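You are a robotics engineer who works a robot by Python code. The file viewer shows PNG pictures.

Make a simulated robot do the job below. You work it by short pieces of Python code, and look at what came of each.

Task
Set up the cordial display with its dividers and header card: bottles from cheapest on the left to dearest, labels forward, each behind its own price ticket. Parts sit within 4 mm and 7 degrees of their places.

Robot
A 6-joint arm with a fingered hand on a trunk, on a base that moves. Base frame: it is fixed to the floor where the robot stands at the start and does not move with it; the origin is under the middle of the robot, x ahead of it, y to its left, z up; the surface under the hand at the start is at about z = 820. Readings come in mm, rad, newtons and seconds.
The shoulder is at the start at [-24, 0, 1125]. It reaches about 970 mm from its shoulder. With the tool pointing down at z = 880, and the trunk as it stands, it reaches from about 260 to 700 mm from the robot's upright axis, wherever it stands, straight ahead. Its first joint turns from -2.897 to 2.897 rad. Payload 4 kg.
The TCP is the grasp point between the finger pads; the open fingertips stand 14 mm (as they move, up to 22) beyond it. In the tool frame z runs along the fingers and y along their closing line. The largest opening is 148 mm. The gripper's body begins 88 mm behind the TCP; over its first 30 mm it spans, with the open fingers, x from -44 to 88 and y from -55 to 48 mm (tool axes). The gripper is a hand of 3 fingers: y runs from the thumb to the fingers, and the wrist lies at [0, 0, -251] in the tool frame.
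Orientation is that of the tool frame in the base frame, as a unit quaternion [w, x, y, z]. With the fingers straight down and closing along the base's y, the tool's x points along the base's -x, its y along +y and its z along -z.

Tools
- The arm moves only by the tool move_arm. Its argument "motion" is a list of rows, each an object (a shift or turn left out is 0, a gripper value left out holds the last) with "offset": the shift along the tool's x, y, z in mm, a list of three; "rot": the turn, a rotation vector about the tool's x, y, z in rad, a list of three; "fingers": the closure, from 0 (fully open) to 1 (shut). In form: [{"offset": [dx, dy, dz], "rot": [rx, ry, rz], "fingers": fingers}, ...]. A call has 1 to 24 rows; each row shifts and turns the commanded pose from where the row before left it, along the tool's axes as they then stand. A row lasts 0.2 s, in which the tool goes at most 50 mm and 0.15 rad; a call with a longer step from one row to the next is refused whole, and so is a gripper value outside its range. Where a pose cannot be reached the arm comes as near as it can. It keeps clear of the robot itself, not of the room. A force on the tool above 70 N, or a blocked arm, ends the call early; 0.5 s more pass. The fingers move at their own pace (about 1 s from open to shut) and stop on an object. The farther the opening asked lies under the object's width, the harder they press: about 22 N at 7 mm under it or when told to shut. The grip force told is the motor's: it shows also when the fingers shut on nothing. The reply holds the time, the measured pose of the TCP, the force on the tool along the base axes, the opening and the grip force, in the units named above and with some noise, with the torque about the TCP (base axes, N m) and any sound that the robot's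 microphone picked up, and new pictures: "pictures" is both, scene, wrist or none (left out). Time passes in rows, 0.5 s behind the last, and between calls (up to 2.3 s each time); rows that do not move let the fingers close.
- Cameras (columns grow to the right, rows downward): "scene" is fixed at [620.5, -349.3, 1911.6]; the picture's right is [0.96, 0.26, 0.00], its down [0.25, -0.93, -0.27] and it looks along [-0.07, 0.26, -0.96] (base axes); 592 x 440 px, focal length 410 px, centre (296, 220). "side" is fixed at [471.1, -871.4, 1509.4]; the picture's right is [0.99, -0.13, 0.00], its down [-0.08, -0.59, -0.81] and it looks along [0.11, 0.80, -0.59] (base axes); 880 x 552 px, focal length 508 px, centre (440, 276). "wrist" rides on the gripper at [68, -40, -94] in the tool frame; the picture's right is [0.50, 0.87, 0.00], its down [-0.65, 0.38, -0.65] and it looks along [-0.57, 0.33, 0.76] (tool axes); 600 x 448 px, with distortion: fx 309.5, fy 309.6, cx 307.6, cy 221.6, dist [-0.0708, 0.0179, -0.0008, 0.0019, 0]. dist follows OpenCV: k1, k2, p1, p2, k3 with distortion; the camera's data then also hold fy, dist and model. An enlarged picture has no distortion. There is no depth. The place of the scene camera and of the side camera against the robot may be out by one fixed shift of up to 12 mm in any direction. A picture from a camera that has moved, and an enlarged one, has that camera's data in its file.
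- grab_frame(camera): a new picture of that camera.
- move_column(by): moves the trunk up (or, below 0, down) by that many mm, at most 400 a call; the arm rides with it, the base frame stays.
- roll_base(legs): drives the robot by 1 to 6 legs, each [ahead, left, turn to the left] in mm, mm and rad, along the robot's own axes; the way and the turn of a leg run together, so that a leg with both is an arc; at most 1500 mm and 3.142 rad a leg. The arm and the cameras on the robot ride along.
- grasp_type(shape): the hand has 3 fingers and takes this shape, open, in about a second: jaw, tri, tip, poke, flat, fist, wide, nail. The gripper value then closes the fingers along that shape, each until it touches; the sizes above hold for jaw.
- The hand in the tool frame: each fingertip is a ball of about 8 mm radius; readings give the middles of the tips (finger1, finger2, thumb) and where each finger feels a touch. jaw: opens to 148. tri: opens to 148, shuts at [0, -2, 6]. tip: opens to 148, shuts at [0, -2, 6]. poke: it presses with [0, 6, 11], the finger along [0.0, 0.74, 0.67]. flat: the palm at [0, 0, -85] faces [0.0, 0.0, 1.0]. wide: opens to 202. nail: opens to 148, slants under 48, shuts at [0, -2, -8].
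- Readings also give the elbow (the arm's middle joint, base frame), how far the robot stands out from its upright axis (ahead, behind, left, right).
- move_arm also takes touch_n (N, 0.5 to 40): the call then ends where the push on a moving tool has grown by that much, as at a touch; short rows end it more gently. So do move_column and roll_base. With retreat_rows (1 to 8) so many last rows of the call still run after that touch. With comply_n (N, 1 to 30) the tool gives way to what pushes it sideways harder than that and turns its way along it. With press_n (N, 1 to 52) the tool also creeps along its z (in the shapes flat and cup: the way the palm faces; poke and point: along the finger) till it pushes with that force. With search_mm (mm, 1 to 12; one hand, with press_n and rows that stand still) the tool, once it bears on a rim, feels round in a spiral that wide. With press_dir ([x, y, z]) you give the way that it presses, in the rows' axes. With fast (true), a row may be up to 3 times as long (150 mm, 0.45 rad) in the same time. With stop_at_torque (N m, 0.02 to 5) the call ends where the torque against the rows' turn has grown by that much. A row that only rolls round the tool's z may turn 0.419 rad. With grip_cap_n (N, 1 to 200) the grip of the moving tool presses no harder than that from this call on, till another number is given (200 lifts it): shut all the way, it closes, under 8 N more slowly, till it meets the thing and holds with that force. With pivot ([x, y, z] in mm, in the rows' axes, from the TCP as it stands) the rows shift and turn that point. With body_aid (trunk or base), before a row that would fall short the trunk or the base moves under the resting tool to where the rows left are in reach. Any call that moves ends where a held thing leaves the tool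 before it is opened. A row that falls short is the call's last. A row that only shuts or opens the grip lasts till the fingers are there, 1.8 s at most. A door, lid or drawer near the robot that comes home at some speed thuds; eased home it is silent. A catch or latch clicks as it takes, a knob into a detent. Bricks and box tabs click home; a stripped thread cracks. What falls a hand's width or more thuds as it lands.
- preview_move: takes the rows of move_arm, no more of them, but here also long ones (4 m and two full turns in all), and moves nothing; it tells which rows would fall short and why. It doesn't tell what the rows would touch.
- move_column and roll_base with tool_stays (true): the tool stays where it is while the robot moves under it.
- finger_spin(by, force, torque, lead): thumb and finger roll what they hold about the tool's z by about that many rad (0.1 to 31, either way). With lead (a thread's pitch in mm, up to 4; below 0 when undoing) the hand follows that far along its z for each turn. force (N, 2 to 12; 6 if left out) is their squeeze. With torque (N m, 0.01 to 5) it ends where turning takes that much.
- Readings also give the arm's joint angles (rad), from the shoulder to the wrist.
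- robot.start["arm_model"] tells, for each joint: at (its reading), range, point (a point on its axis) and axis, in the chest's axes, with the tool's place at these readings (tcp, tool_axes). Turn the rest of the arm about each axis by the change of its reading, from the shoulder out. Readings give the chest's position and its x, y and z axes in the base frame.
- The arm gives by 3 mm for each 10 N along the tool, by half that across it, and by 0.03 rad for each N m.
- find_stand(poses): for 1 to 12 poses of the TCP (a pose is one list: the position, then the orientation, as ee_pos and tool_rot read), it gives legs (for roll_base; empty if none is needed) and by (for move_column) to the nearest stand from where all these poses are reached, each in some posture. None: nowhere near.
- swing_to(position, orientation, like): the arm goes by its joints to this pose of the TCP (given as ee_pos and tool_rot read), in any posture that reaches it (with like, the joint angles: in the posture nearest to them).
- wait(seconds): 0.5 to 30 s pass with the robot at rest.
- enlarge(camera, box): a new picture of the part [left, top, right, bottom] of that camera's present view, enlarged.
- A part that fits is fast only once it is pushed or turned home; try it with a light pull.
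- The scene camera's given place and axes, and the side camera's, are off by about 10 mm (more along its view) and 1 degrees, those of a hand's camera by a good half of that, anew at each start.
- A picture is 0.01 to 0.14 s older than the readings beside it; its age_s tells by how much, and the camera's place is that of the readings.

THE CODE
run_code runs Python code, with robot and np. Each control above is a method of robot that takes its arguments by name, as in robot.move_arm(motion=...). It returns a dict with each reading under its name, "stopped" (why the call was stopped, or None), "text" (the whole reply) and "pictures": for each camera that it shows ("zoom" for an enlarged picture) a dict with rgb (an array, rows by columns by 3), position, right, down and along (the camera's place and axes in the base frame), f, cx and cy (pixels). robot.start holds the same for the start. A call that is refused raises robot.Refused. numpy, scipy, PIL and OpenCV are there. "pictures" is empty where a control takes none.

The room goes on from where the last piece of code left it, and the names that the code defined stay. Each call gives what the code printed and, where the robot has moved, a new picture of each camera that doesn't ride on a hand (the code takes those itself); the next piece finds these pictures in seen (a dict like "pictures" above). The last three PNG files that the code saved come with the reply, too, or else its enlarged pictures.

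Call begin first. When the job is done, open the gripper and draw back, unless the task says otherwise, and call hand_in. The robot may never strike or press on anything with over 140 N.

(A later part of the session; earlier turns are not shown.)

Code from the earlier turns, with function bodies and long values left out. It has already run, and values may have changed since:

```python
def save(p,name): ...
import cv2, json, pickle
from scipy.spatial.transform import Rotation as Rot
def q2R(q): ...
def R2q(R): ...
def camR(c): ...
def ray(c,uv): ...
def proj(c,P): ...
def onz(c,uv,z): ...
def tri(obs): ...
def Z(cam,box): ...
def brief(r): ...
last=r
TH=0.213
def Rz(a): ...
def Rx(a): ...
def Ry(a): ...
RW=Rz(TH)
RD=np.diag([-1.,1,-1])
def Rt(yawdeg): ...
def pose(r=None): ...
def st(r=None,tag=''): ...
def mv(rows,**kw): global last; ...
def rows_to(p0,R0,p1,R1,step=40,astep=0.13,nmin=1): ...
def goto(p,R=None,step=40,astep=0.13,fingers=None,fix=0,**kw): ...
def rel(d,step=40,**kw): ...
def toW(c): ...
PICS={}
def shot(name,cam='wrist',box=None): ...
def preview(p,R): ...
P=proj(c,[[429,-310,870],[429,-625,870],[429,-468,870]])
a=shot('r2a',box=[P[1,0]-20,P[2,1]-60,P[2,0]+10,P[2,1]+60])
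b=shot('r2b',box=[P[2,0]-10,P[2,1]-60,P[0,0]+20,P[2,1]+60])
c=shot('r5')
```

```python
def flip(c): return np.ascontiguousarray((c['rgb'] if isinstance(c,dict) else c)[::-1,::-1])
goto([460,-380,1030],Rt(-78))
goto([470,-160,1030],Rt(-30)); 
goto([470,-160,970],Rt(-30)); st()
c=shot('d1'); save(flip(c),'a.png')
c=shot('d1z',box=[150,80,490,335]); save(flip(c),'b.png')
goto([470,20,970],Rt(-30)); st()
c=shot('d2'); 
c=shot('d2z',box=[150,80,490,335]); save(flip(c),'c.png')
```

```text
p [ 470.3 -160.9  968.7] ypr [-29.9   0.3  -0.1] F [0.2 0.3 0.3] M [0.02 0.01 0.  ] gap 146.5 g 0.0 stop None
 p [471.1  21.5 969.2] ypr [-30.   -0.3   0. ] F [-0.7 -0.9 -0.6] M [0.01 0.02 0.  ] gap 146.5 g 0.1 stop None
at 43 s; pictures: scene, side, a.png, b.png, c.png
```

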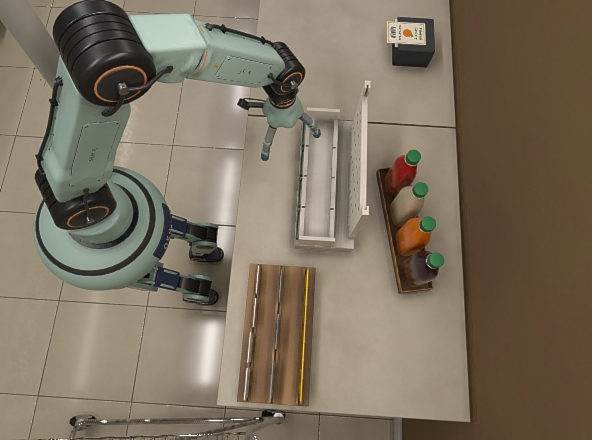

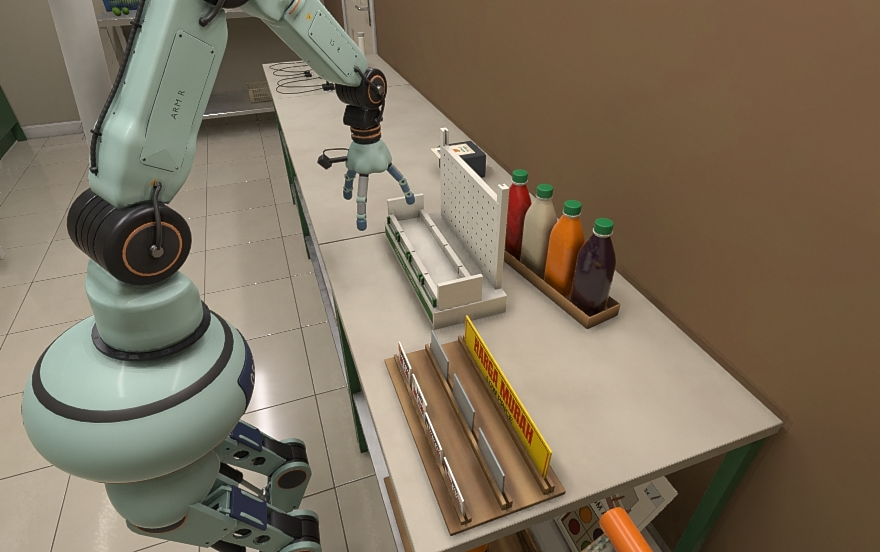

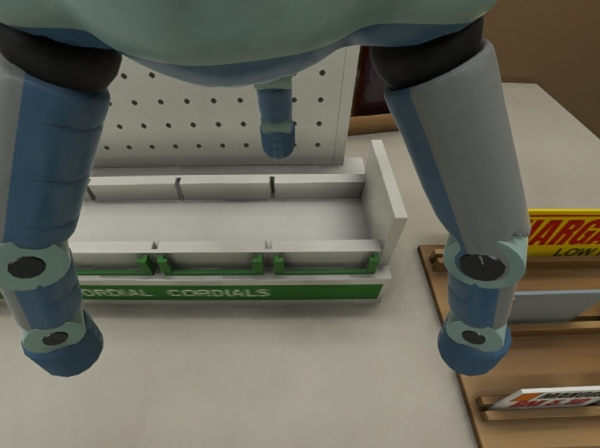

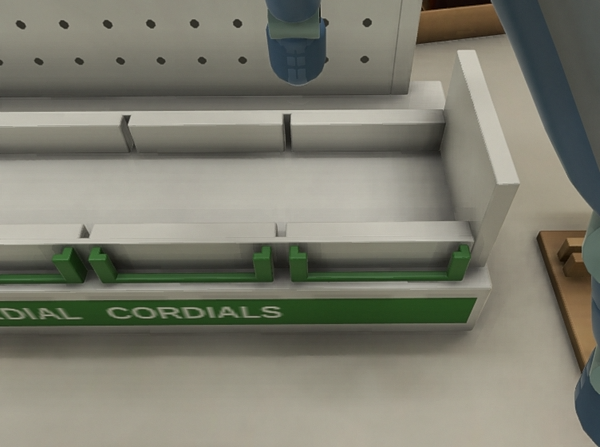

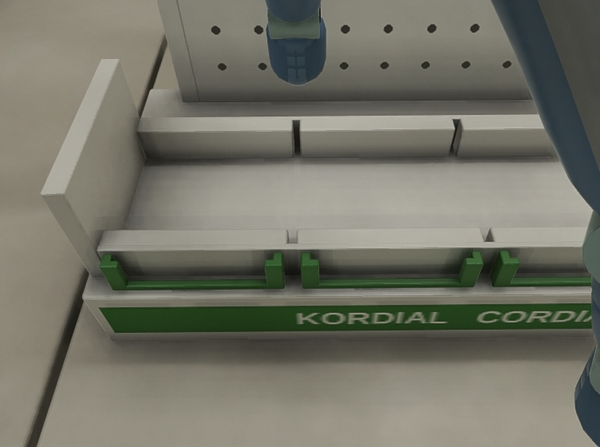

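```python
def zoomat(name,P,w=100):
    c=toW(robot.grab_frame(camera='wrist')['pictures']['wrist'])
    x,y=proj(c,np.array(P,float))[0]; h=w*448/600
    x=min(max(x,w/2),600-w/2); y=min(max(y,h/2),448-h/2)
    return shot(name,box=[x-w/2,y-h/2,x+w/2,y+h/2])
goto([520,-20,960],Rt(-30),fix=1); st()
c=shot('d3'); save(flip(c),'a.png')
c=zoomat('d3a',[525,-25,900],120); save(flip(c),'b.png')
c=zoomat('d3b',[605,-25,900],120); save(flip(c),'c.png')
```

```text
p [520.3 -19.7 960.5] ypr [-29.9  -0.1   0.2] F [ 1.  -0.7  0.3] M [-0.03 -0.01  0.02] gap 146.5 g 0.2 stop None
at 44 s; pictures: scene, side, a.png, b.png, c.png
```

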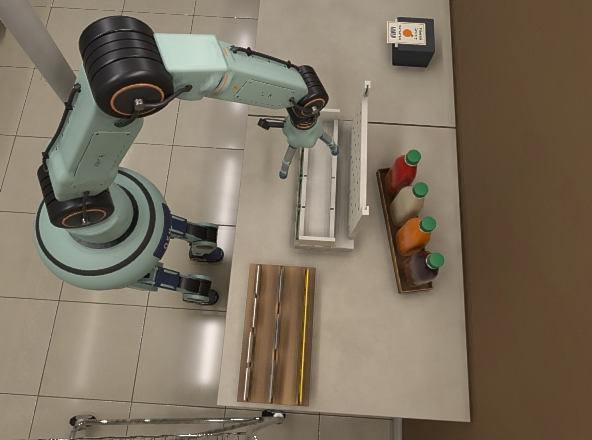

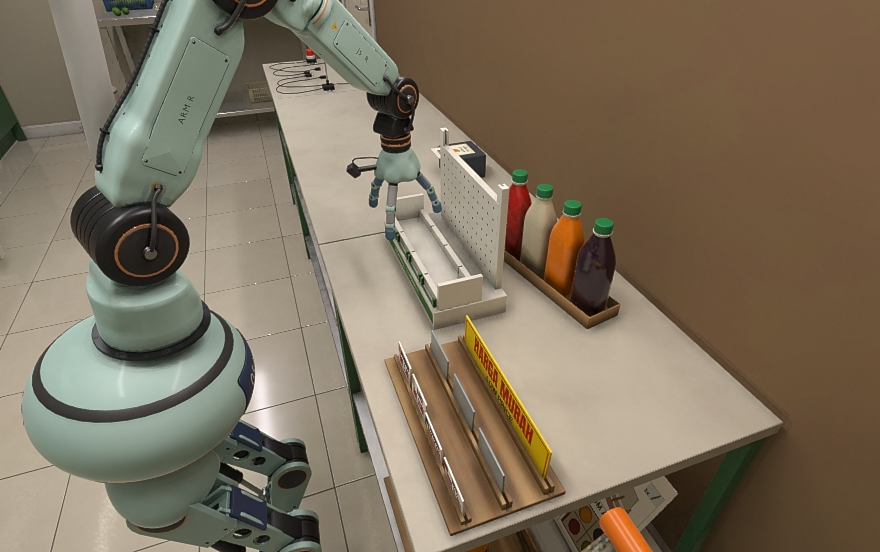

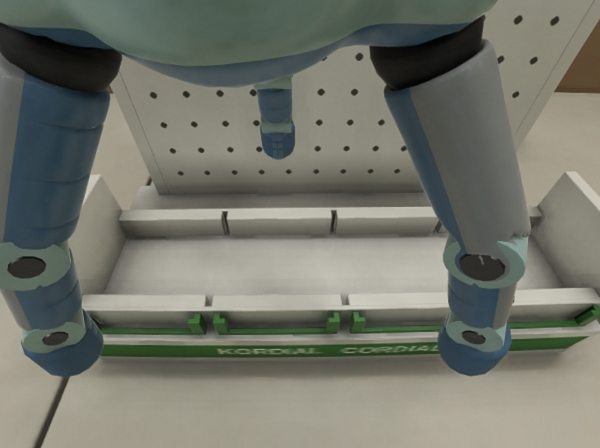

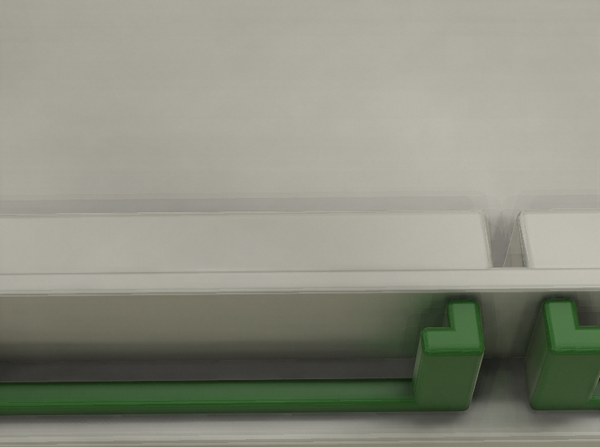

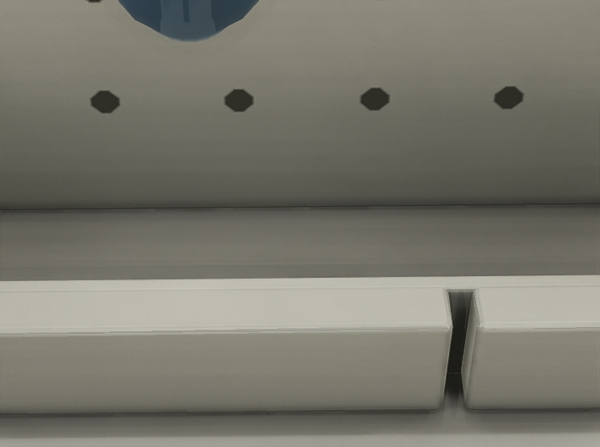

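```python
def Ro(yaw,pitch=0,roll=0): # pitch about v (neg: fingers point forward), roll about u
    return Rx(np.radians(roll))@Ry(np.radians(pitch))@Rt(yaw)
views=[([510,-60,1040],Ro(-30)),([500,-60,1040],Ro(-30,-25)),([490,20,1030],Ro(-70,-20)),([490,60,1030],Ro(-90,0)),([490,-40,1020],Ro(-60,-10,20)),
([490,-120,1020],Ro(-30,-15,-20)),([490,-160,1030],Ro(0,0)),([490,-170,1030],Ro(20,-20)),([470,-100,1000],Ro(-30,-15,15)),([520,-100,990],Ro(-30,8))]
CAL=['d1','d2','d3']
for i,(p,R) in enumerate(views):
    r=goto(p,R); 
    if r['stopped']: break
    robot.wait(seconds=0.5); last=mv([{}])
    st(tag=i)
    shot(f'k{i}'); CAL.append(f'k{i}')
ims=[flip(PICS[k]) for k in CAL[3:]]
save(np.vstack([np.hstack(ims[0:3]),np.hstack(ims[3:6]),np.hstack(ims[6:9])]),'a.png')
```

```text
0 p [ 508.7  -61.5 1040.4] ypr [-29.9  -0.1  -0.4] F [ 0.5 -0.5  0. ] M [-0.01 -0.01 -0.04] gap 146.5 g 0.0 stop None
1 p [ 500.6  -58.3 1039.2] ypr [-30.  -24.4  -0.2] F [ 0.5 -0.3  0.2] M [-0.02 -0.02  0.02] gap 146.5 g 0.1 stop None
2 p [ 489.    19.6 1030.5] ypr [-70.1 -20.3   0.3] F [0.1 0.9 0.1] M [-0.01  0.   -0.01] gap 146.5 g 0.1 stop None
3 p [ 491.7   59.9 1030.5] ypr [-89.9  -0.   -0.4] F [ 0.5 -0.4  0.5] M [-0.03  0.02 -0.01] gap 146.5 g 0.0 stop None
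4 p [ 491.1  -41.5 1018.4] ypr [-60.1  -9.9  20.5] F [-0.2 -0.1 -0.5] M [0.   0.02 0.02] gap 146.5 g 0.1 stop None
5 p [ 487.5 -118.3 1021. ] ypr [-30.1 -15.3 -20.2] F [ 0.6  0.5 -0.4] M [-0.03  0.01  0.01] gap 146.5 g 0.0 stop None
6 p [ 490.6 -160.4 1031.1] ypr [-0.3  0.2  0.1] F [-0.1  0.   0.3] M [ 0.04 -0.02 -0.01] gap 146.5 g 0.1 stop None
7 p [ 489.5 -170.3 1028. ] ypr [ 20.3 -20.1  -0.2] F [0.6 0.2 0.1] M [ 0.03 -0.02  0.01] gap 146.5 g 0.1 stop None
8 p [ 470.5  -99.2 1000.6] ypr [-30.  -15.1  15.2] F [1.  0.4 0.9] M [-0.03  0.05 -0.03] gap 146.5 g 0.1 stop None
9 p [ 520.8 -101.3  989.4] ypr [-29.8   8.1   0. ] F [0.5 0.3 0.1] M [-0.01 -0.01  0.  ] gap 146.5 g 0.1 stop None
at 67 s; pictures: scene, side, a.png
```

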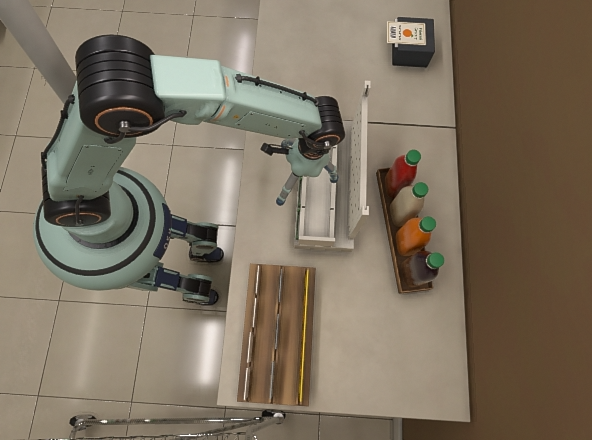

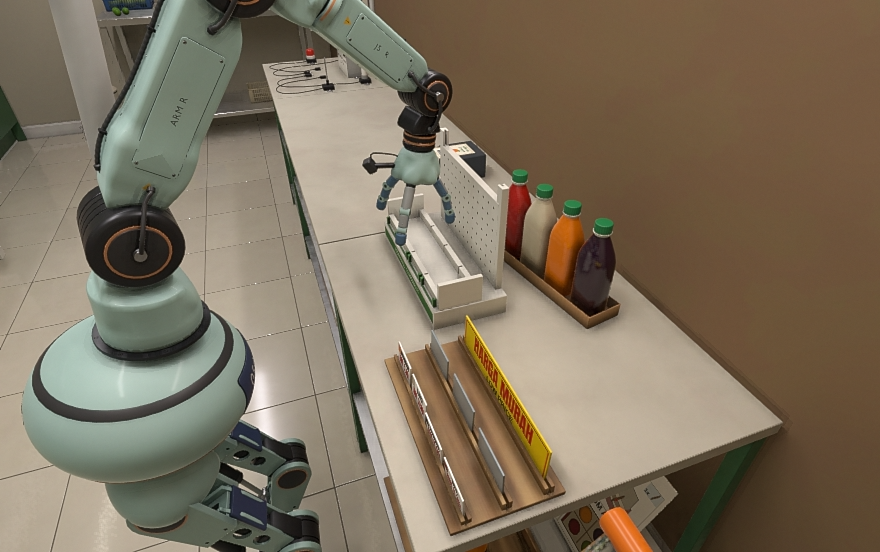

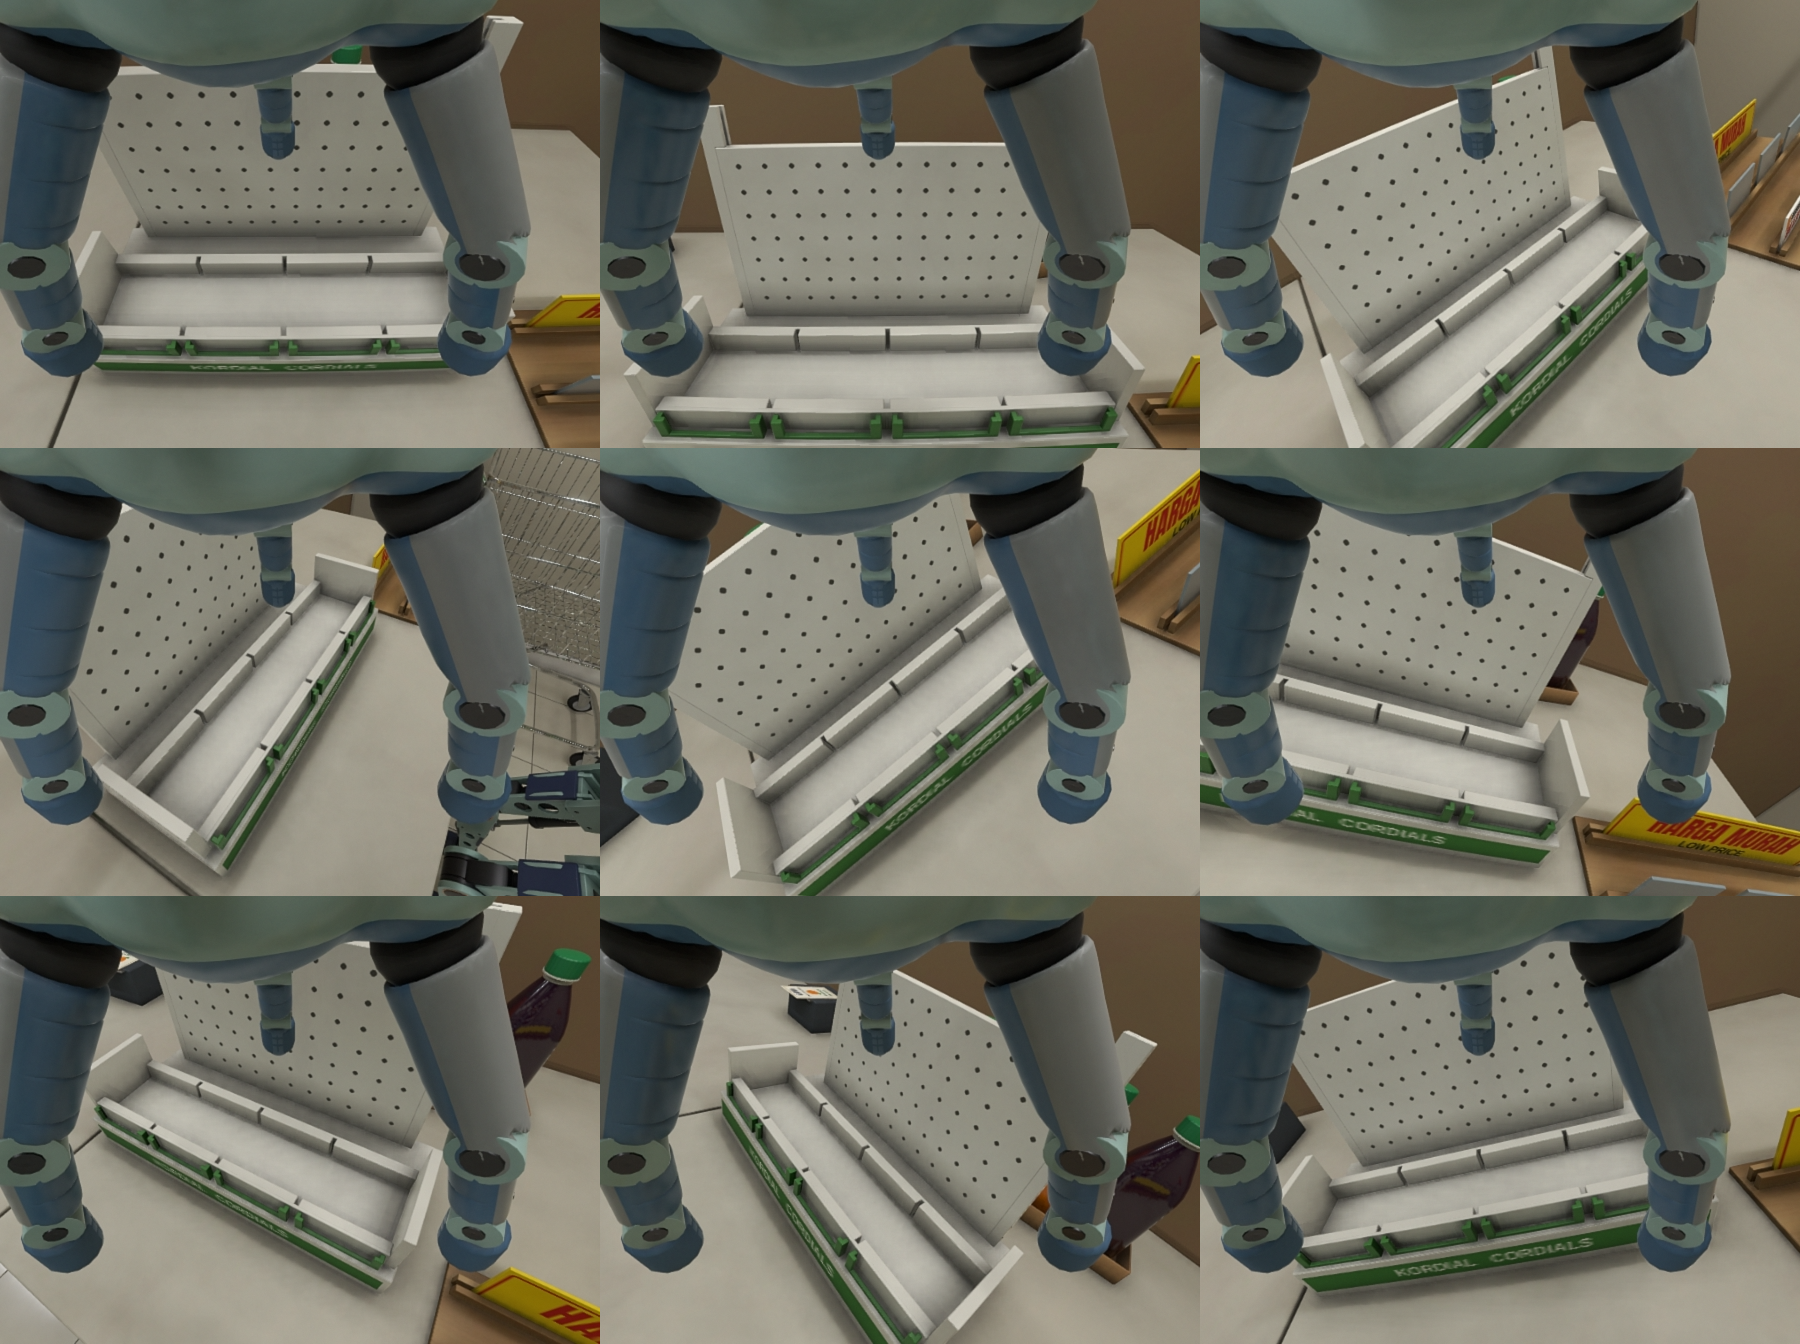

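```python
from scipy import ndimage as ndi
from scipy.optimize import least_squares
def blobs(c):
    g=c['rgb'].astype(float).mean(2)
    bg=ndi.median_filter(g,size=15)
    d=(bg-g)/np.maximum(bg,1)
    lab,n=ndi.label((d>0.28)&(bg>85))
    out=[]
    for i,s in enumerate(ndi.find_objects(lab)):
        m=lab[s]==i+1; a=m.sum(); h,w=m.shape
        if a<3 or a>70 or max(h,w)>10 or max(h,w)>2.2*min(h,w): continue
        y0,y1,x0,x1=s[0].start-2,s[0].stop+2,s[1].start-2,s[1].stop+2
        if y0<1 or x0<1 or y1>446 or x1>598: continue
        ring=np.r_[g[y0-1,x0:x1],g[y1,x0:x1],g[y0:y1,x0-1],g[y0:y1,x1]]
        if ring.std()>7: continue
        W=np.clip(np.median(ring)-g[y0:y1,x0:x1]-4,0,None)
        yy,xx=np.mgrid[y0:y1,x0:x1]
        out.append([(W*xx).sum()/W.sum(),(W*yy).sum()/W.sum()])
    return np.array(out)
B={k:blobs(PICS[k]) for k in CAL}
print({k:len(v) for k,v in B.items()})
def onu(c,uv,u):
    o,d=ray(c,uv); return o+d*(u-o[0])/d[0]
def onv(c,uv,v):
    o,d=ray(c,uv); return o+d*(v-o[1])/d[1]
from scipy.spatial import cKDTree
best=[]
for u0 in np.arange(635,680,2.):
    pts={k:np.array([onu(PICS[k],b,u0) for b in B[k]]) for k in CAL}
    T=cKDTree(pts['k1']); 
    best.append((np.mean([np.median(T.query(pts[k])[0]) for k in CAL if k!='k1']),u0))
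print(sorted(best)[:4]); u0=sorted(best)[0][1]
P=np.array([onu(PICS['k1'],b,u0) for b in B['k1']]); print(np.round(np.sort(P[:,1]),1)); print(np.round(np.sort(P[:,2]),1))
```

```text
{'d1': 24, 'd2': 27, 'd3': 30, 'k0': 68, 'k1': 80, 'k2': 69, 'k3': 46, 'k4': 62, 'k5': 57, 'k6': 42, 'k7': 62, 'k8': 73, 'k9': 40}
[(np.float64(4.8144531903734835), np.float64(657.0)), (np.float64(4.832335814185081), np.float64(655.0)), (np.float64(4.884131512200299), np.float64(653.0)), (np.float64(5.0021415867184205), np.float64(659.0))]
[-184.1 -184.  -183.9 -183.8 -183.7 -160.7 -160.5 -160.4 -160.3 -160.2 -160.1 -160.  -136.9 -136.8 -136.7 -136.5 -136.4 -136.3 -136.2 -113.2 -113.1
 -113.  -112.8 -112.7 -112.5 -112.4  -89.7  -89.5  -89.4  -89.2  -89.1  -88.9  -88.8  -65.7  -65.5  -65.4  -65.3  -65.1  -64.9  -64.8  -42.1  -41.9
  -41.8  -41.6  -41.5  -41.3  -18.1  -17.9  -17.8  -17.6  -17.4  -17.2  -17.1    5.6    5.7    5.9    6.1    6.3    6.5    6.6   29.2   29.4   29.6
   29.8   30.    30.2   30.4   53.5   53.7   53.9   54.1   54.3   54.5   77.    77.2   77.4   77.6   77.9   78.1   78.3]
[ 883.1  883.7  883.9  884.2  884.4  884.6  884.8  885.2  885.4  885.6  885.8  907.1  907.3  907.5  907.7  908.   908.2  908.4  908.7  908.9  909.1
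  909.4  909.6  930.9  931.1  931.3  931.6  931.8  932.   932.2  932.4  932.7  932.9  933.1  933.3  954.9  955.1  955.3  955.5  955.7  956.   956.2
  956.3  956.6  956.8  957.   957.2  978.9  979.1  979.3  979.5  979.7  979.9  980.1  980.3  980.5  980.7  980.9  981.1 1002.6 1002.8 1003.  1003.1
 1003.3 1003.5 1003.7 1003.9 1004.1 1004.3 1004.5 1026.7 1026.9 1027.  1027.2 1027.4 1027.7 1027.9 1028.1 1028.2 1028.4]
at 67 s; pictures: none, as the robot has not moved
```

```python
def corr(c,x):
    c2=dict(c); R=camR(c)
    U,_,Vt=np.linalg.svd(R); R=U@Vt
    R2=R@Rot.from_rotvec(x[3:6]).as_matrix()
    c2['position']=np.array(c['position'])+R@x[:3]
    c2['right'],c2['down'],c2['along']=R2.T
    return c2
IJ=np.array([(i-5.5,j) for i in range(12) for j in range(7)])
def grid(g):
    return np.array(g[:3])+(Rz(g[3])@Ry(g[5])@Rx(g[6])@np.c_[0*IJ[:,0],IJ[:,0]*g[4],IJ[:,1]*g[4]].T).T
g=np.array([657,-53.4,884.5,0,23.9,0,0]); x=np.zeros(6)
def match(x,g,th):
    M={}
    G=grid(g)
    for k in CAL:
        c=corr(PICS[k],x)
        P=np.array([onu(c,b,g[0]) for b in B[k]])
        d,i=cKDTree(G).query(P)
        ok=d<th
        M[k]=(B[k][ok],i[ok])
    return M
def res(p,M,tilt=False):
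    gg=np.r_[p[6:11],p[11:13] if tilt else [0,0]]
    G=grid(gg)
    return np.concatenate([(proj(corr(PICS[k],p[:6]),G[i])-b).ravel() for k,(b,i) in M.items()])
p=np.r_[x,g[:5]]
for th in [9,7,5,4]:
    M=match(p[:6],np.r_[p[6:11],0,0],th)
    s=least_squares(res,p,args=(M,),loss='soft_l1',x_scale=[1,1,1,.01,.01,.01,1,1,1,.01,.1]); p=s.x
    print(th,sum(len(v[1]) for v in M.values()),np.round(p,4),np.sqrt(np.mean(res(p,M)**2)))
s2_=least_squares(res,np.r_[p,0,0],args=(M,True),loss='soft_l1'); print(np.round(s2_.x,4),np.sqrt(np.mean(s2_.fun**2)))
XC=p[:6]; GP=np.r_[p[6:11],0,0]
G=grid(GP)
for k,(b,i) in M.items():
    c=corr(PICS[k],XC)
    f=lambda d:(proj(corr(c,d),G[i])-b).ravel()
    s=least_squares(f,np.zeros(6))
    print(k,len(i),'rms',np.sqrt(np.mean(f(np.zeros(6))**2)).round(2),'->',np.sqrt(np.mean(s.fun**2)).round(2),np.round(camR(c)@s.x[:3],2),np.round(np.degrees(camR(c)@s.x[3:]),2))
```

```text
9 650 [ -7.992   7.204  -8.765   0.003   0.001   0.009 654.91  -61.091 891.65   -0.001  24.108] 0.5674334460920311
7 672 [ -8.294   7.133  -8.864   0.003   0.002   0.009 654.952 -61.11  891.633  -0.001  24.116] 0.5757071732933278
5 672 [ -8.294   7.133  -8.864   0.003   0.002   0.009 654.952 -61.11  891.633  -0.001  24.116] 0.575707167946381
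4 672 [ -8.294   7.133  -8.864   0.003   0.002   0.009 654.952 -61.11  891.633  -0.001  24.116] 0.5757071699392926
[ -8.534   7.59   -8.786   0.004   0.003   0.01  654.591 -61.01  891.62    0.     24.099   0.006   0.002] 0.5571866476201024
d1 22 rms 0.68 -> 0.09 [-1.38 -0.14 -0.65] [-0.08 -0.31 -0.13]
d2 25 rms 0.54 -> 0.14 [-0.5   1.8  -1.33] [-0.09 -0.22 -0.19]
d3 29 rms 0.34 -> 0.14 [-0.55  0.7  -1.68] [-0.11 -0.36 -0.16]
k0 68 rms 0.56 -> 0.13 [-1.34  1.22 -1.59] [-0.12 -0.27 -0.19]
k1 80 rms 0.32 -> 0.13 [-0.92  1.25 -1.09] [-0.16 -0.28 -0.24]
k2 69 rms 1.07 -> 0.13 [ 0.45  2.63 -0.36] [-0.13 -0.22 -0.25]
k3 44 rms 0.49 -> 0.11 [ 0.31  0.69 -1.45] [-0.16 -0.25 -0.27]
k4 62 rms 0.47 -> 0.13 [-1.81  0.67 -2.13] [ 0.01 -0.42 -0.14]
k5 56 rms 0.3 -> 0.13 [-1.76  1.65 -1.38] [-0.08 -0.34 -0.25]
k6 42 rms 0.7 -> 0.11 [-1.6   0.85 -0.74] [-0.02 -0.3  -0.01]
k7 62 rms 0.3 -> 0.12 [-1.79  0.29 -0.7 ] [-0.12 -0.34 -0.15]
k8 73 rms 0.33 -> 0.15 [-0.28  0.32 -1.85] [-0.07 -0.29 -0.05]
k9 40 rms 0.87 -> 0.12 [-1.38  0.33  0.26] [-0.01 -0.34 -0.07]
at 67 s; pictures: none, as the robot has not moved
```

```python
def shiftc(c,d):
    # world shift d[:3] & rotation d[3:] about the TCP
    c2=dict(c); R=Rot.from_rotvec(d[3:6]).as_matrix(); t=c['tool'][0]
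    c2['position']=t+R@(c['position']-t)+d[:3]
    for k in ['right','down','along']: c2[k]=R@c[k]
    return c2
keys=list(M.keys())
def res2(p,sp=0.5,sr=0.002,fixp=True):
    G=grid(np.r_[p[6:10],24.0 if fixp else p[10],0,0]); out=[[p[10]-24]]
    for n,k in enumerate(keys):
        d=p[11+6*n:17+6*n]; b,i=M[k]
        out.append((proj(corr(shiftc(PICS[k],d),p[:6]),G[i])-b).ravel()/0.14)
        out.append(d[:3]/sp); out.append(d[3:]/sr)
    return np.concatenate(out)
for fixp in [False,True]:
    s=least_squares(res2,np.r_[p,np.zeros(6*len(keys))],kwargs=dict(fixp=fixp),loss='soft_l1',f_scale=2,x_scale='jac')
    print(s.x[:3],np.degrees(s.x[3:6]),s.x[6:9],np.degrees(s.x[9]),s.x[10])
    C=np.linalg.inv(s.jac.T@s.jac); print('sd',np.sqrt(np.diag(C))[:11])
D=s.x[11:].reshape(-1,6); print(np.c_[D[:,:3],np.degrees(D[:,3:])].round(2))
XC=s.x[:6]; GP=np.r_[s.x[6:10],24,0,0]
DV={k:D[n] for n,k in enumerate(keys)}
```

```text
[-8.485  6.73  -8.824] [-0.126  0.223  0.335] [654.799 -60.751 893.119] 0.29224617963841737 24.039673567123355
sd [0.523 0.493 0.824 0.001 0.001 0.001 0.451 0.363 0.737 0.002 0.063]
[-8.454  6.806 -8.493] [-0.127  0.223  0.335] [654.66  -60.756 893.307] 0.29234273540394473 24.0
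sd [0.522 0.481 0.638 0.001 0.001 0.001 0.398 0.365 0.678 0.002 1.   ]
[[ 0.18 -0.6   0.58 -0.04 -0.08 -0.02]
 [-0.14  0.14 -0.2  -0.02  0.03 -0.01]
 [ 0.16 -0.35 -0.19 -0.05 -0.06 -0.01]
 [-0.49  0.2  -0.66 -0.06  0.   -0.04]
 [-0.06  0.01 -0.02 -0.03 -0.01 -0.05]
 [ 0.6   1.05  0.71  0.14 -0.05 -0.01]
 [ 0.17 -0.95 -0.38  0.11 -0.14 -0.12]
 [-0.65  0.02 -0.63  0.22 -0.11  0.11]
 [-0.44  0.46  0.01  0.04 -0.11 -0.14]
 [-0.02  0.61  0.19 -0.11 -0.03  0.14]
 [ 0.13 -0.26  0.26 -0.21 -0.12 -0.05]
 [ 0.94 -0.24 -0.61  0.03  0.01  0.18]
 [-0.23 -0.01  1.44  0.01 -0.06  0.07]]
at 67 s; pictures: none, as the robot has not moved
```

```python
RAW=dict(PICS)
for k in list(PICS):
    base_k={'d1z':'d1','d2z':'d2','d3a':'d3','d3b':'d3'}.get(k,k)
    c=RAW[k]
    if base_k in DV: c=shiftc(c,DV[base_k])
    PICS[k]=corr(c,XC)
def shot(name,cam='wrist',box=None):
    if box is None: c=robot.grab_frame(camera=cam)['pictures'][cam]
    else: c=robot.enlarge(camera=cam,box=[int(round(b)) for b in box])['pictures']['zoom']
    c=toW(c); c['tool']=pose(); c['cam']=cam
    if cam=='wrist': c=corr(c,XC)
    PICS[name]=c; return c
def zoomat(name,P,w=100):
    c=shot('_tmp')
    x,y=proj(c,np.array(P,float))[0]; h=w*448/600
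    x=min(max(x,w/2),600-w/2); y=min(max(y,h/2),448-h/2)
    return shot(name,box=[x-w/2,y-h/2,x+w/2,y+h/2])
def F(uv): return (599-uv[0],447-uv[1])
def T(*obs): 
    P,e=tri([(PICS[k],F(uv)) for k,uv in obs]); return np.round(P,1),e
print('front notch mid L back',T(('d3a',(484,214)),('d2z',(479,228)),('d1z',(82,224))))
print('front notch mid R back',T(('d3a',(521,212)),('d2z',(490,228)),('d1z',(92,224))))
print('back notch mid L front',T(('d3b',(452,328)),('d2z',(455,128)),('d1z',(121,125))))
print('back notch mid R front',T(('d3b',(479,328)),('d2z',(463,128)),('d1z',(129,125))))
print('post front R',T(('d3a',(484,349)),('d2z',(483,265)),('d1z',(71,262))))
def ortho(c,origin,ex,ey,W,H,res):
    # image x along ex, image y along ey
    xx,yy=np.meshgrid(np.arange(int(W/res))*res,np.arange(int(H/res))*res)
    P=np.array(origin,float)+xx[...,None]*np.array(ex)+yy[...,None]*np.array(ey)
    uv=proj(c,P.reshape(-1,3)).reshape(xx.shape+(2,)).astype(np.float32)
    return cv2.remap(c['rgb'],uv[...,0],uv[...,1],cv2.INTER_CUBIC)
def ticks(im,x0,sx,y0,sy,res,step=10,lab=20):
    im=im.copy(); H,W=im.shape[:2]
    for v in np.arange(-2000,2000,step):
        x=(v-x0)*sx/res
        if 0<=x<W:
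            x=int(round(x)); cv2.line(im,(x,0),(x,8),(255,0,255),1); cv2.line(im,(x,H-8),(x,H),(255,0,255),1)
            if v%lab==0: cv2.putText(im,str(int(v)),(x-12,20),0,0.38,(255,0,255),1)
        y=(v-y0)*sy/res
        if 0<=y<H:
            y=int(round(y)); cv2.line(im,(0,y),(8,y),(255,0,255),1)
            if v%lab==0: cv2.putText(im,str(int(v)),(10,y+4),0,0.38,(255,0,255),1)
    return im
def top(c,z,u0,u1,v0,v1,res=0.25,step=10,lab=20):
    return ticks(ortho(c,[u1,v1,z],[0,-1,0],[-1,0,0],v1-v0,u1-u0,res),v1,-1,u1,-1,res,step,lab)
def front(c,u,v0,v1,z0,z1,res=0.25,step=10,lab=20):
    return ticks(ortho(c,[u,v1,z1],[0,-1,0],[0,0,-1],v1-v0,z1-z0,res),v1,-1,z1,-1,res,step,lab)
def sidev(c,v,u0,u1,z0,z1,res=0.25,step=10,lab=20):
    return ticks(ortho(c,[u0,v,z1],[1,0,0],[0,0,-1],u1-u0,z1-z0,res),u0,1,z1,-1,res,step,lab)
```

```text
front notch mid L back (array([538.4, -58.5, 887.3]), [0.23, 0.2, 0.06])
front notch mid R back (array([538.2, -63.3, 887.7]), [0.18, 0.13, 0.07])
back notch mid L front (array([606.6, -59. , 886.7]), [0.55, 0.52, 0.15])
back notch mid R front (array([606.6, -63.4, 886.7]), [0.55, 0.51, 0.14])
post front R (array([521.2, -57.5, 883.2]), [0.3, 0.18, 0.43])
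at 67 s; pictures: none, as the robot has not moved
```

```python
ims=[top(PICS[k],887,510,630,-250,130,0.25) for k in ['d2z','d1z','d3']]
save(np.vstack(ims),'a.png')
ims=[top(PICS['d3a'],887,515,545,-75,-5,0.06,1,5),top(PICS['d3a'],883.5,515,545,-75,-5,0.06,1,5),top(PICS['d3b'],887,598,628,-75,-5,0.06,1,5)]
save(np.vstack(ims),'b.png')
```

```text
at 67 s; pictures: a.png, b.png
```

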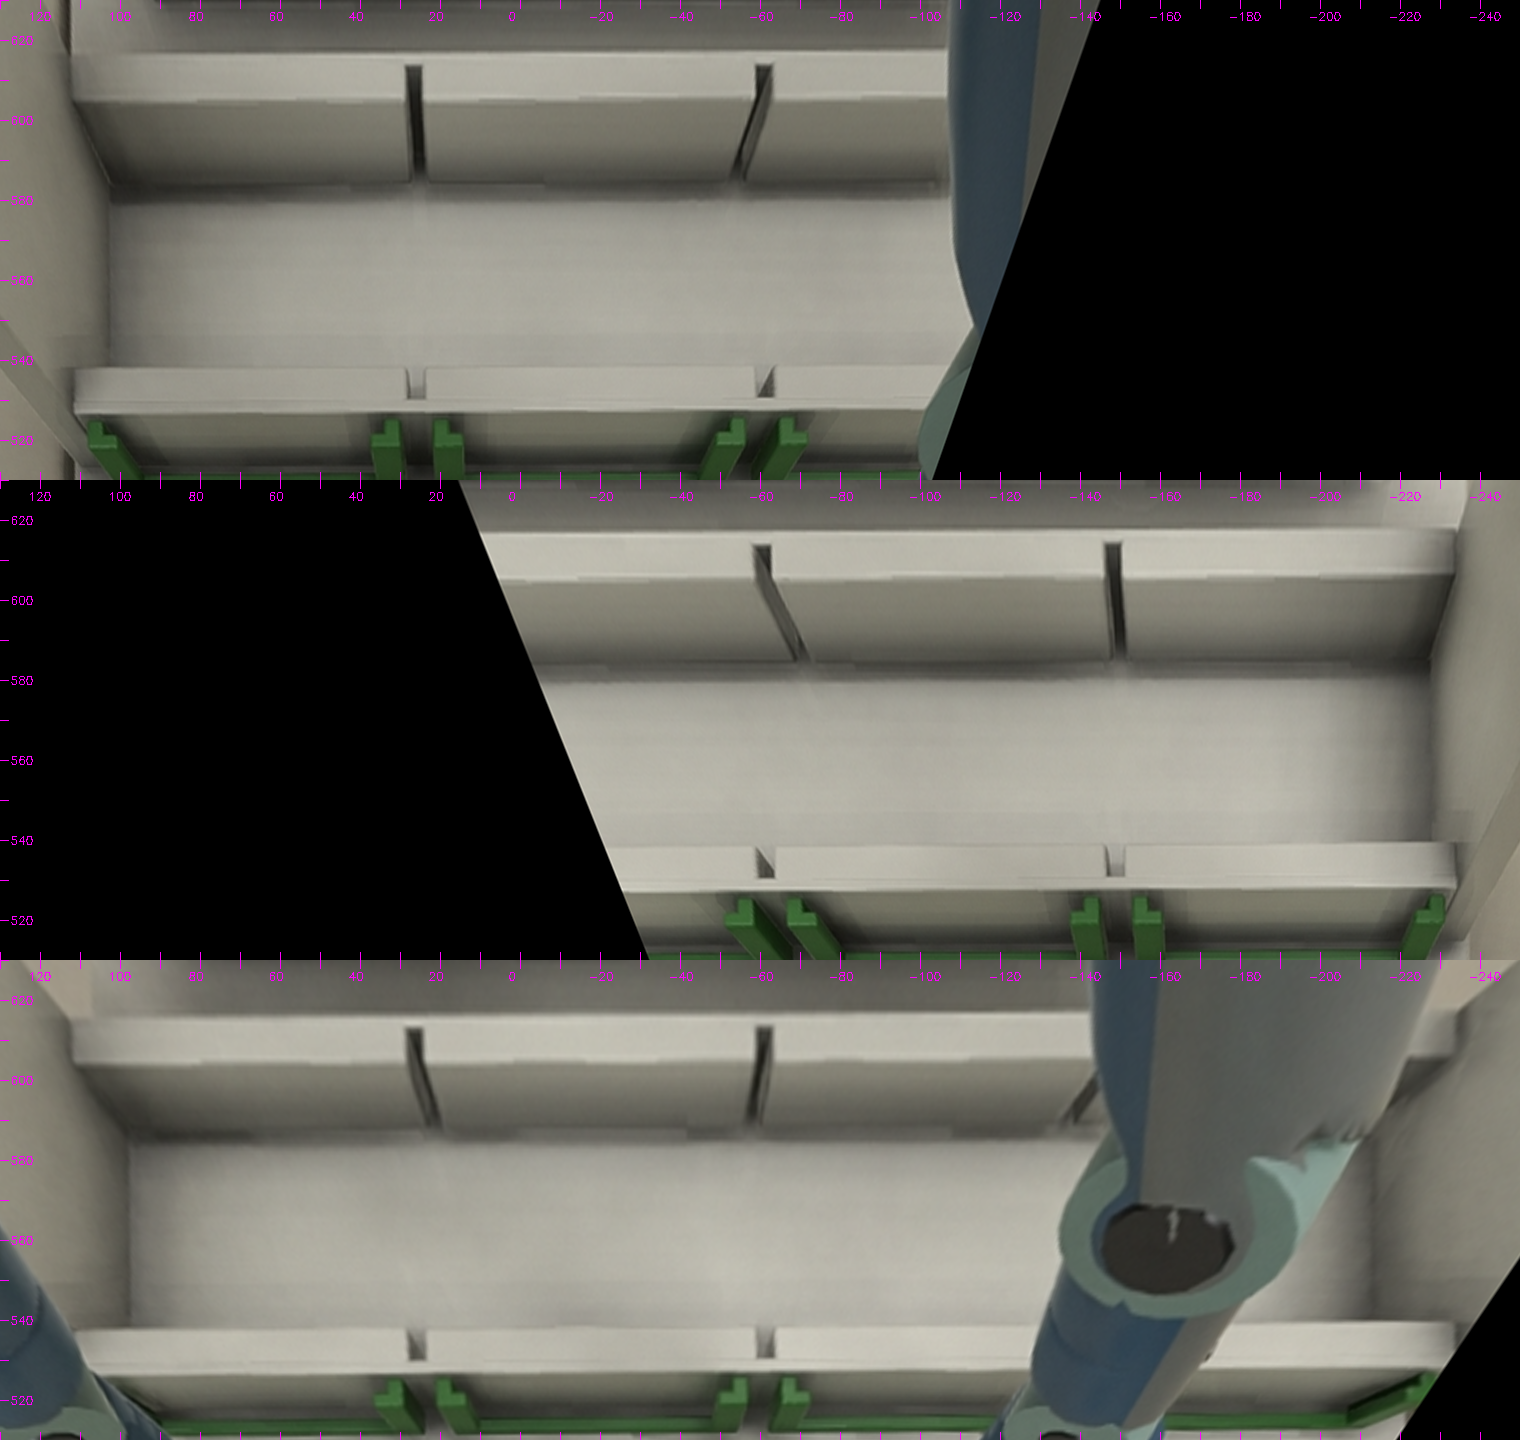

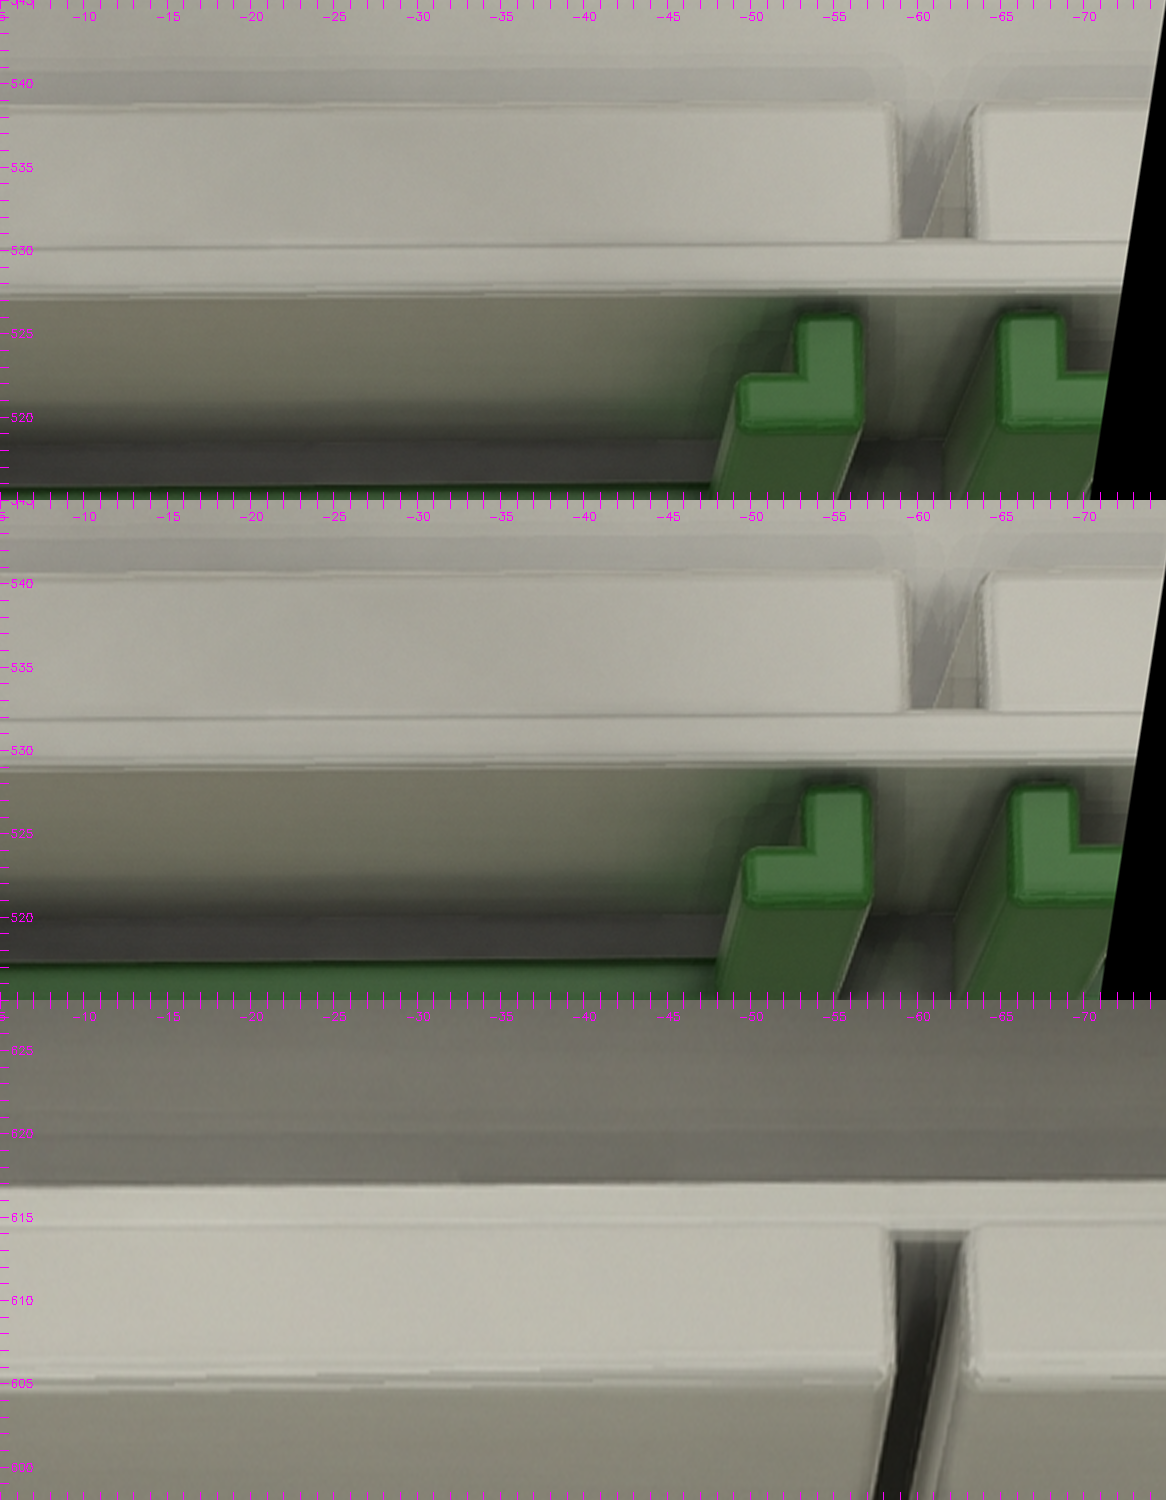

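```python
print('floor', onu(PICS['d3a'],F((300,358)),527.2), onu(PICS['d3b'],F((300,411)),606), 'lip top',onu(PICS['d3a'],F((300,381)),523.4))
print('t2 (LAICI) top L', T(('r2b',(311,246)),('r1',F((407,96)))))
print('t2 top R', T(('r2b',(532,243)),('r1',F((317,95))),('r3',(142,212))))
print('t3 top L', T(('r2a',(20,255)),('r1',F((301,89))),('r3',(156,217))))
print('t3 top R', T(('r2a',(244,252)),('r1',F((206,90))),('r3',(249,215))))
print('d1 top L', T(('r2b',(125,101)),('r1',F((485,171))),('r5',F((402,48)))))
print('d1 top R', T(('r2b',(358,97)),('r1',F((390,172))),('r5',F((317,134)))))
print('d2 top R', T(('r2a',(119,93)),('r1',F((260,174))),('r3',(215,149)),('r5',F((238,218)))))
print('hdr top L', T(('r2',F((476,355))),('r1',F((468,240))),('r5',F((462,124)))))
print('hdr top R', T(('r3',(334,95)),('r1',F((168,243))),('r5',F((231,307))),('r4',F((341,217)))))
```

```text
floor [527.2   -34.557 867.606] [606.    -34.655 865.99 ] lip top [523.4   -34.445 868.951]
t2 (LAICI) top L (array([ 433.1, -391.5,  870.4]), [0.07, 0.07])
t2 top R (array([ 431.8, -460.8,  872.8]), [1.36, 0.99, 0.59])
t3 top L (array([ 427.6, -472.8,  871.8]), [1.69, 1.21, 0.6])
t3 top R (array([ 427.5, -542.9,  872.3]), [1.16, 0.86, 0.91])
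d1 top L (array([ 490. , -317.6,  886.6]), [0.35, 1.0, 1.32])
d1 top R (array([ 491.6, -398.3,  885.7]), [0.32, 0.76, 0.51])
d2 top R (array([ 494.3, -508.5,  884.7]), [0.82, 2.0, 0.85, 1.05])
hdr top L (array([ 554. , -318.6,  903.2]), [1.28, 1.82, 1.14])
hdr top R (array([ 559.3, -611.8,  900.8]), [4.33, 11.28, 3.06, 4.36])
at 67 s; pictures: none, as the robot has not moved
```

```python
def settle(t=0.5):
    global last
    last=robot.wait(seconds=t); return last
goto([520,-100,1040],Rt(-30))
goto([500,-100,1160],Rt(-30))
goto([600,70,1160],Rt(-30)); settle(); st()
shot('p1'); zoomat('p1z',[660,88,1080],100)
goto([640,-140,1160],Rt(-90)); settle(); st()
shot('p2'); zoomat('p2z',[660,-210,1080],100)
goto([600,-200,1160],Rt(-30)); settle(); st()
shot('p3'); zoomat('p3z',[660,-210,1080],100)
goto([640,20,1160],Rt(20)); settle(); st()
shot('p4'); zoomat('p4z',[660,88,1080],100)
save(np.vstack([np.hstack([flip(PICS[k]) for k in ['p1','p1z']]),np.hstack([flip(PICS[k]) for k in ['p4','p4z']])]),'a.png')
save(np.vstack([np.hstack([flip(PICS[k]) for k in ['p2','p2z']]),np.hstack([flip(PICS[k]) for k in ['p3','p3z']])]),'b.png')
```

```text
p [ 599.4   68.8 1158.6] ypr [-30.1  -0.1  -0. ] F [-0.1  0.  -0.2] M [ 0.01 -0.01  0.  ] gap 146.5 g 0.1 stop None
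 p [ 640.3 -139.2 1159.4] ypr [-90.    0.1   0.3] F [ 0.2 -0.6  0.3] M [-0.01 -0.03 -0.01] gap 146.5 g 0.0 stop None
 p [ 600.8 -199.3 1160. ] ypr [-29.9   0.3  -0.1] F [-0.6 -0.7  0.4] M [-0.01  0.   -0.01] gap 146.5 g 0.1 stop None
 p [ 641.8   21.4 1162. ] ypr [20.1 -0.2  0. ] F [-0.5  0.2 -0.4] M [-0.03 -0.   -0.03] gap 146.5 g 0.1 stop None
Traceback (most recent call last):
  File "code19", line 15, in <module>
    save(np.vstack([np.hstack([flip(PICS[k]) for k in ['p1','p1z']]),np.hstack([flip(PICS[k]) for k in ['p4','p4z']])]),'a.png')
                    ~~~~~~~~~^^^^^^^^^^^^^^^^^^^^^^^^^^^^^^^^^^^^^^^
ValueError: all the input array dimensions except for the concatenation axis must match exactly, but along dimension 0, the array at index 0 has size 448 and the array at index 1 has size 447
at 78 s; pictures: scene, side, 131_zoom.png, 136_zoom.png, 141_zoom.png
```

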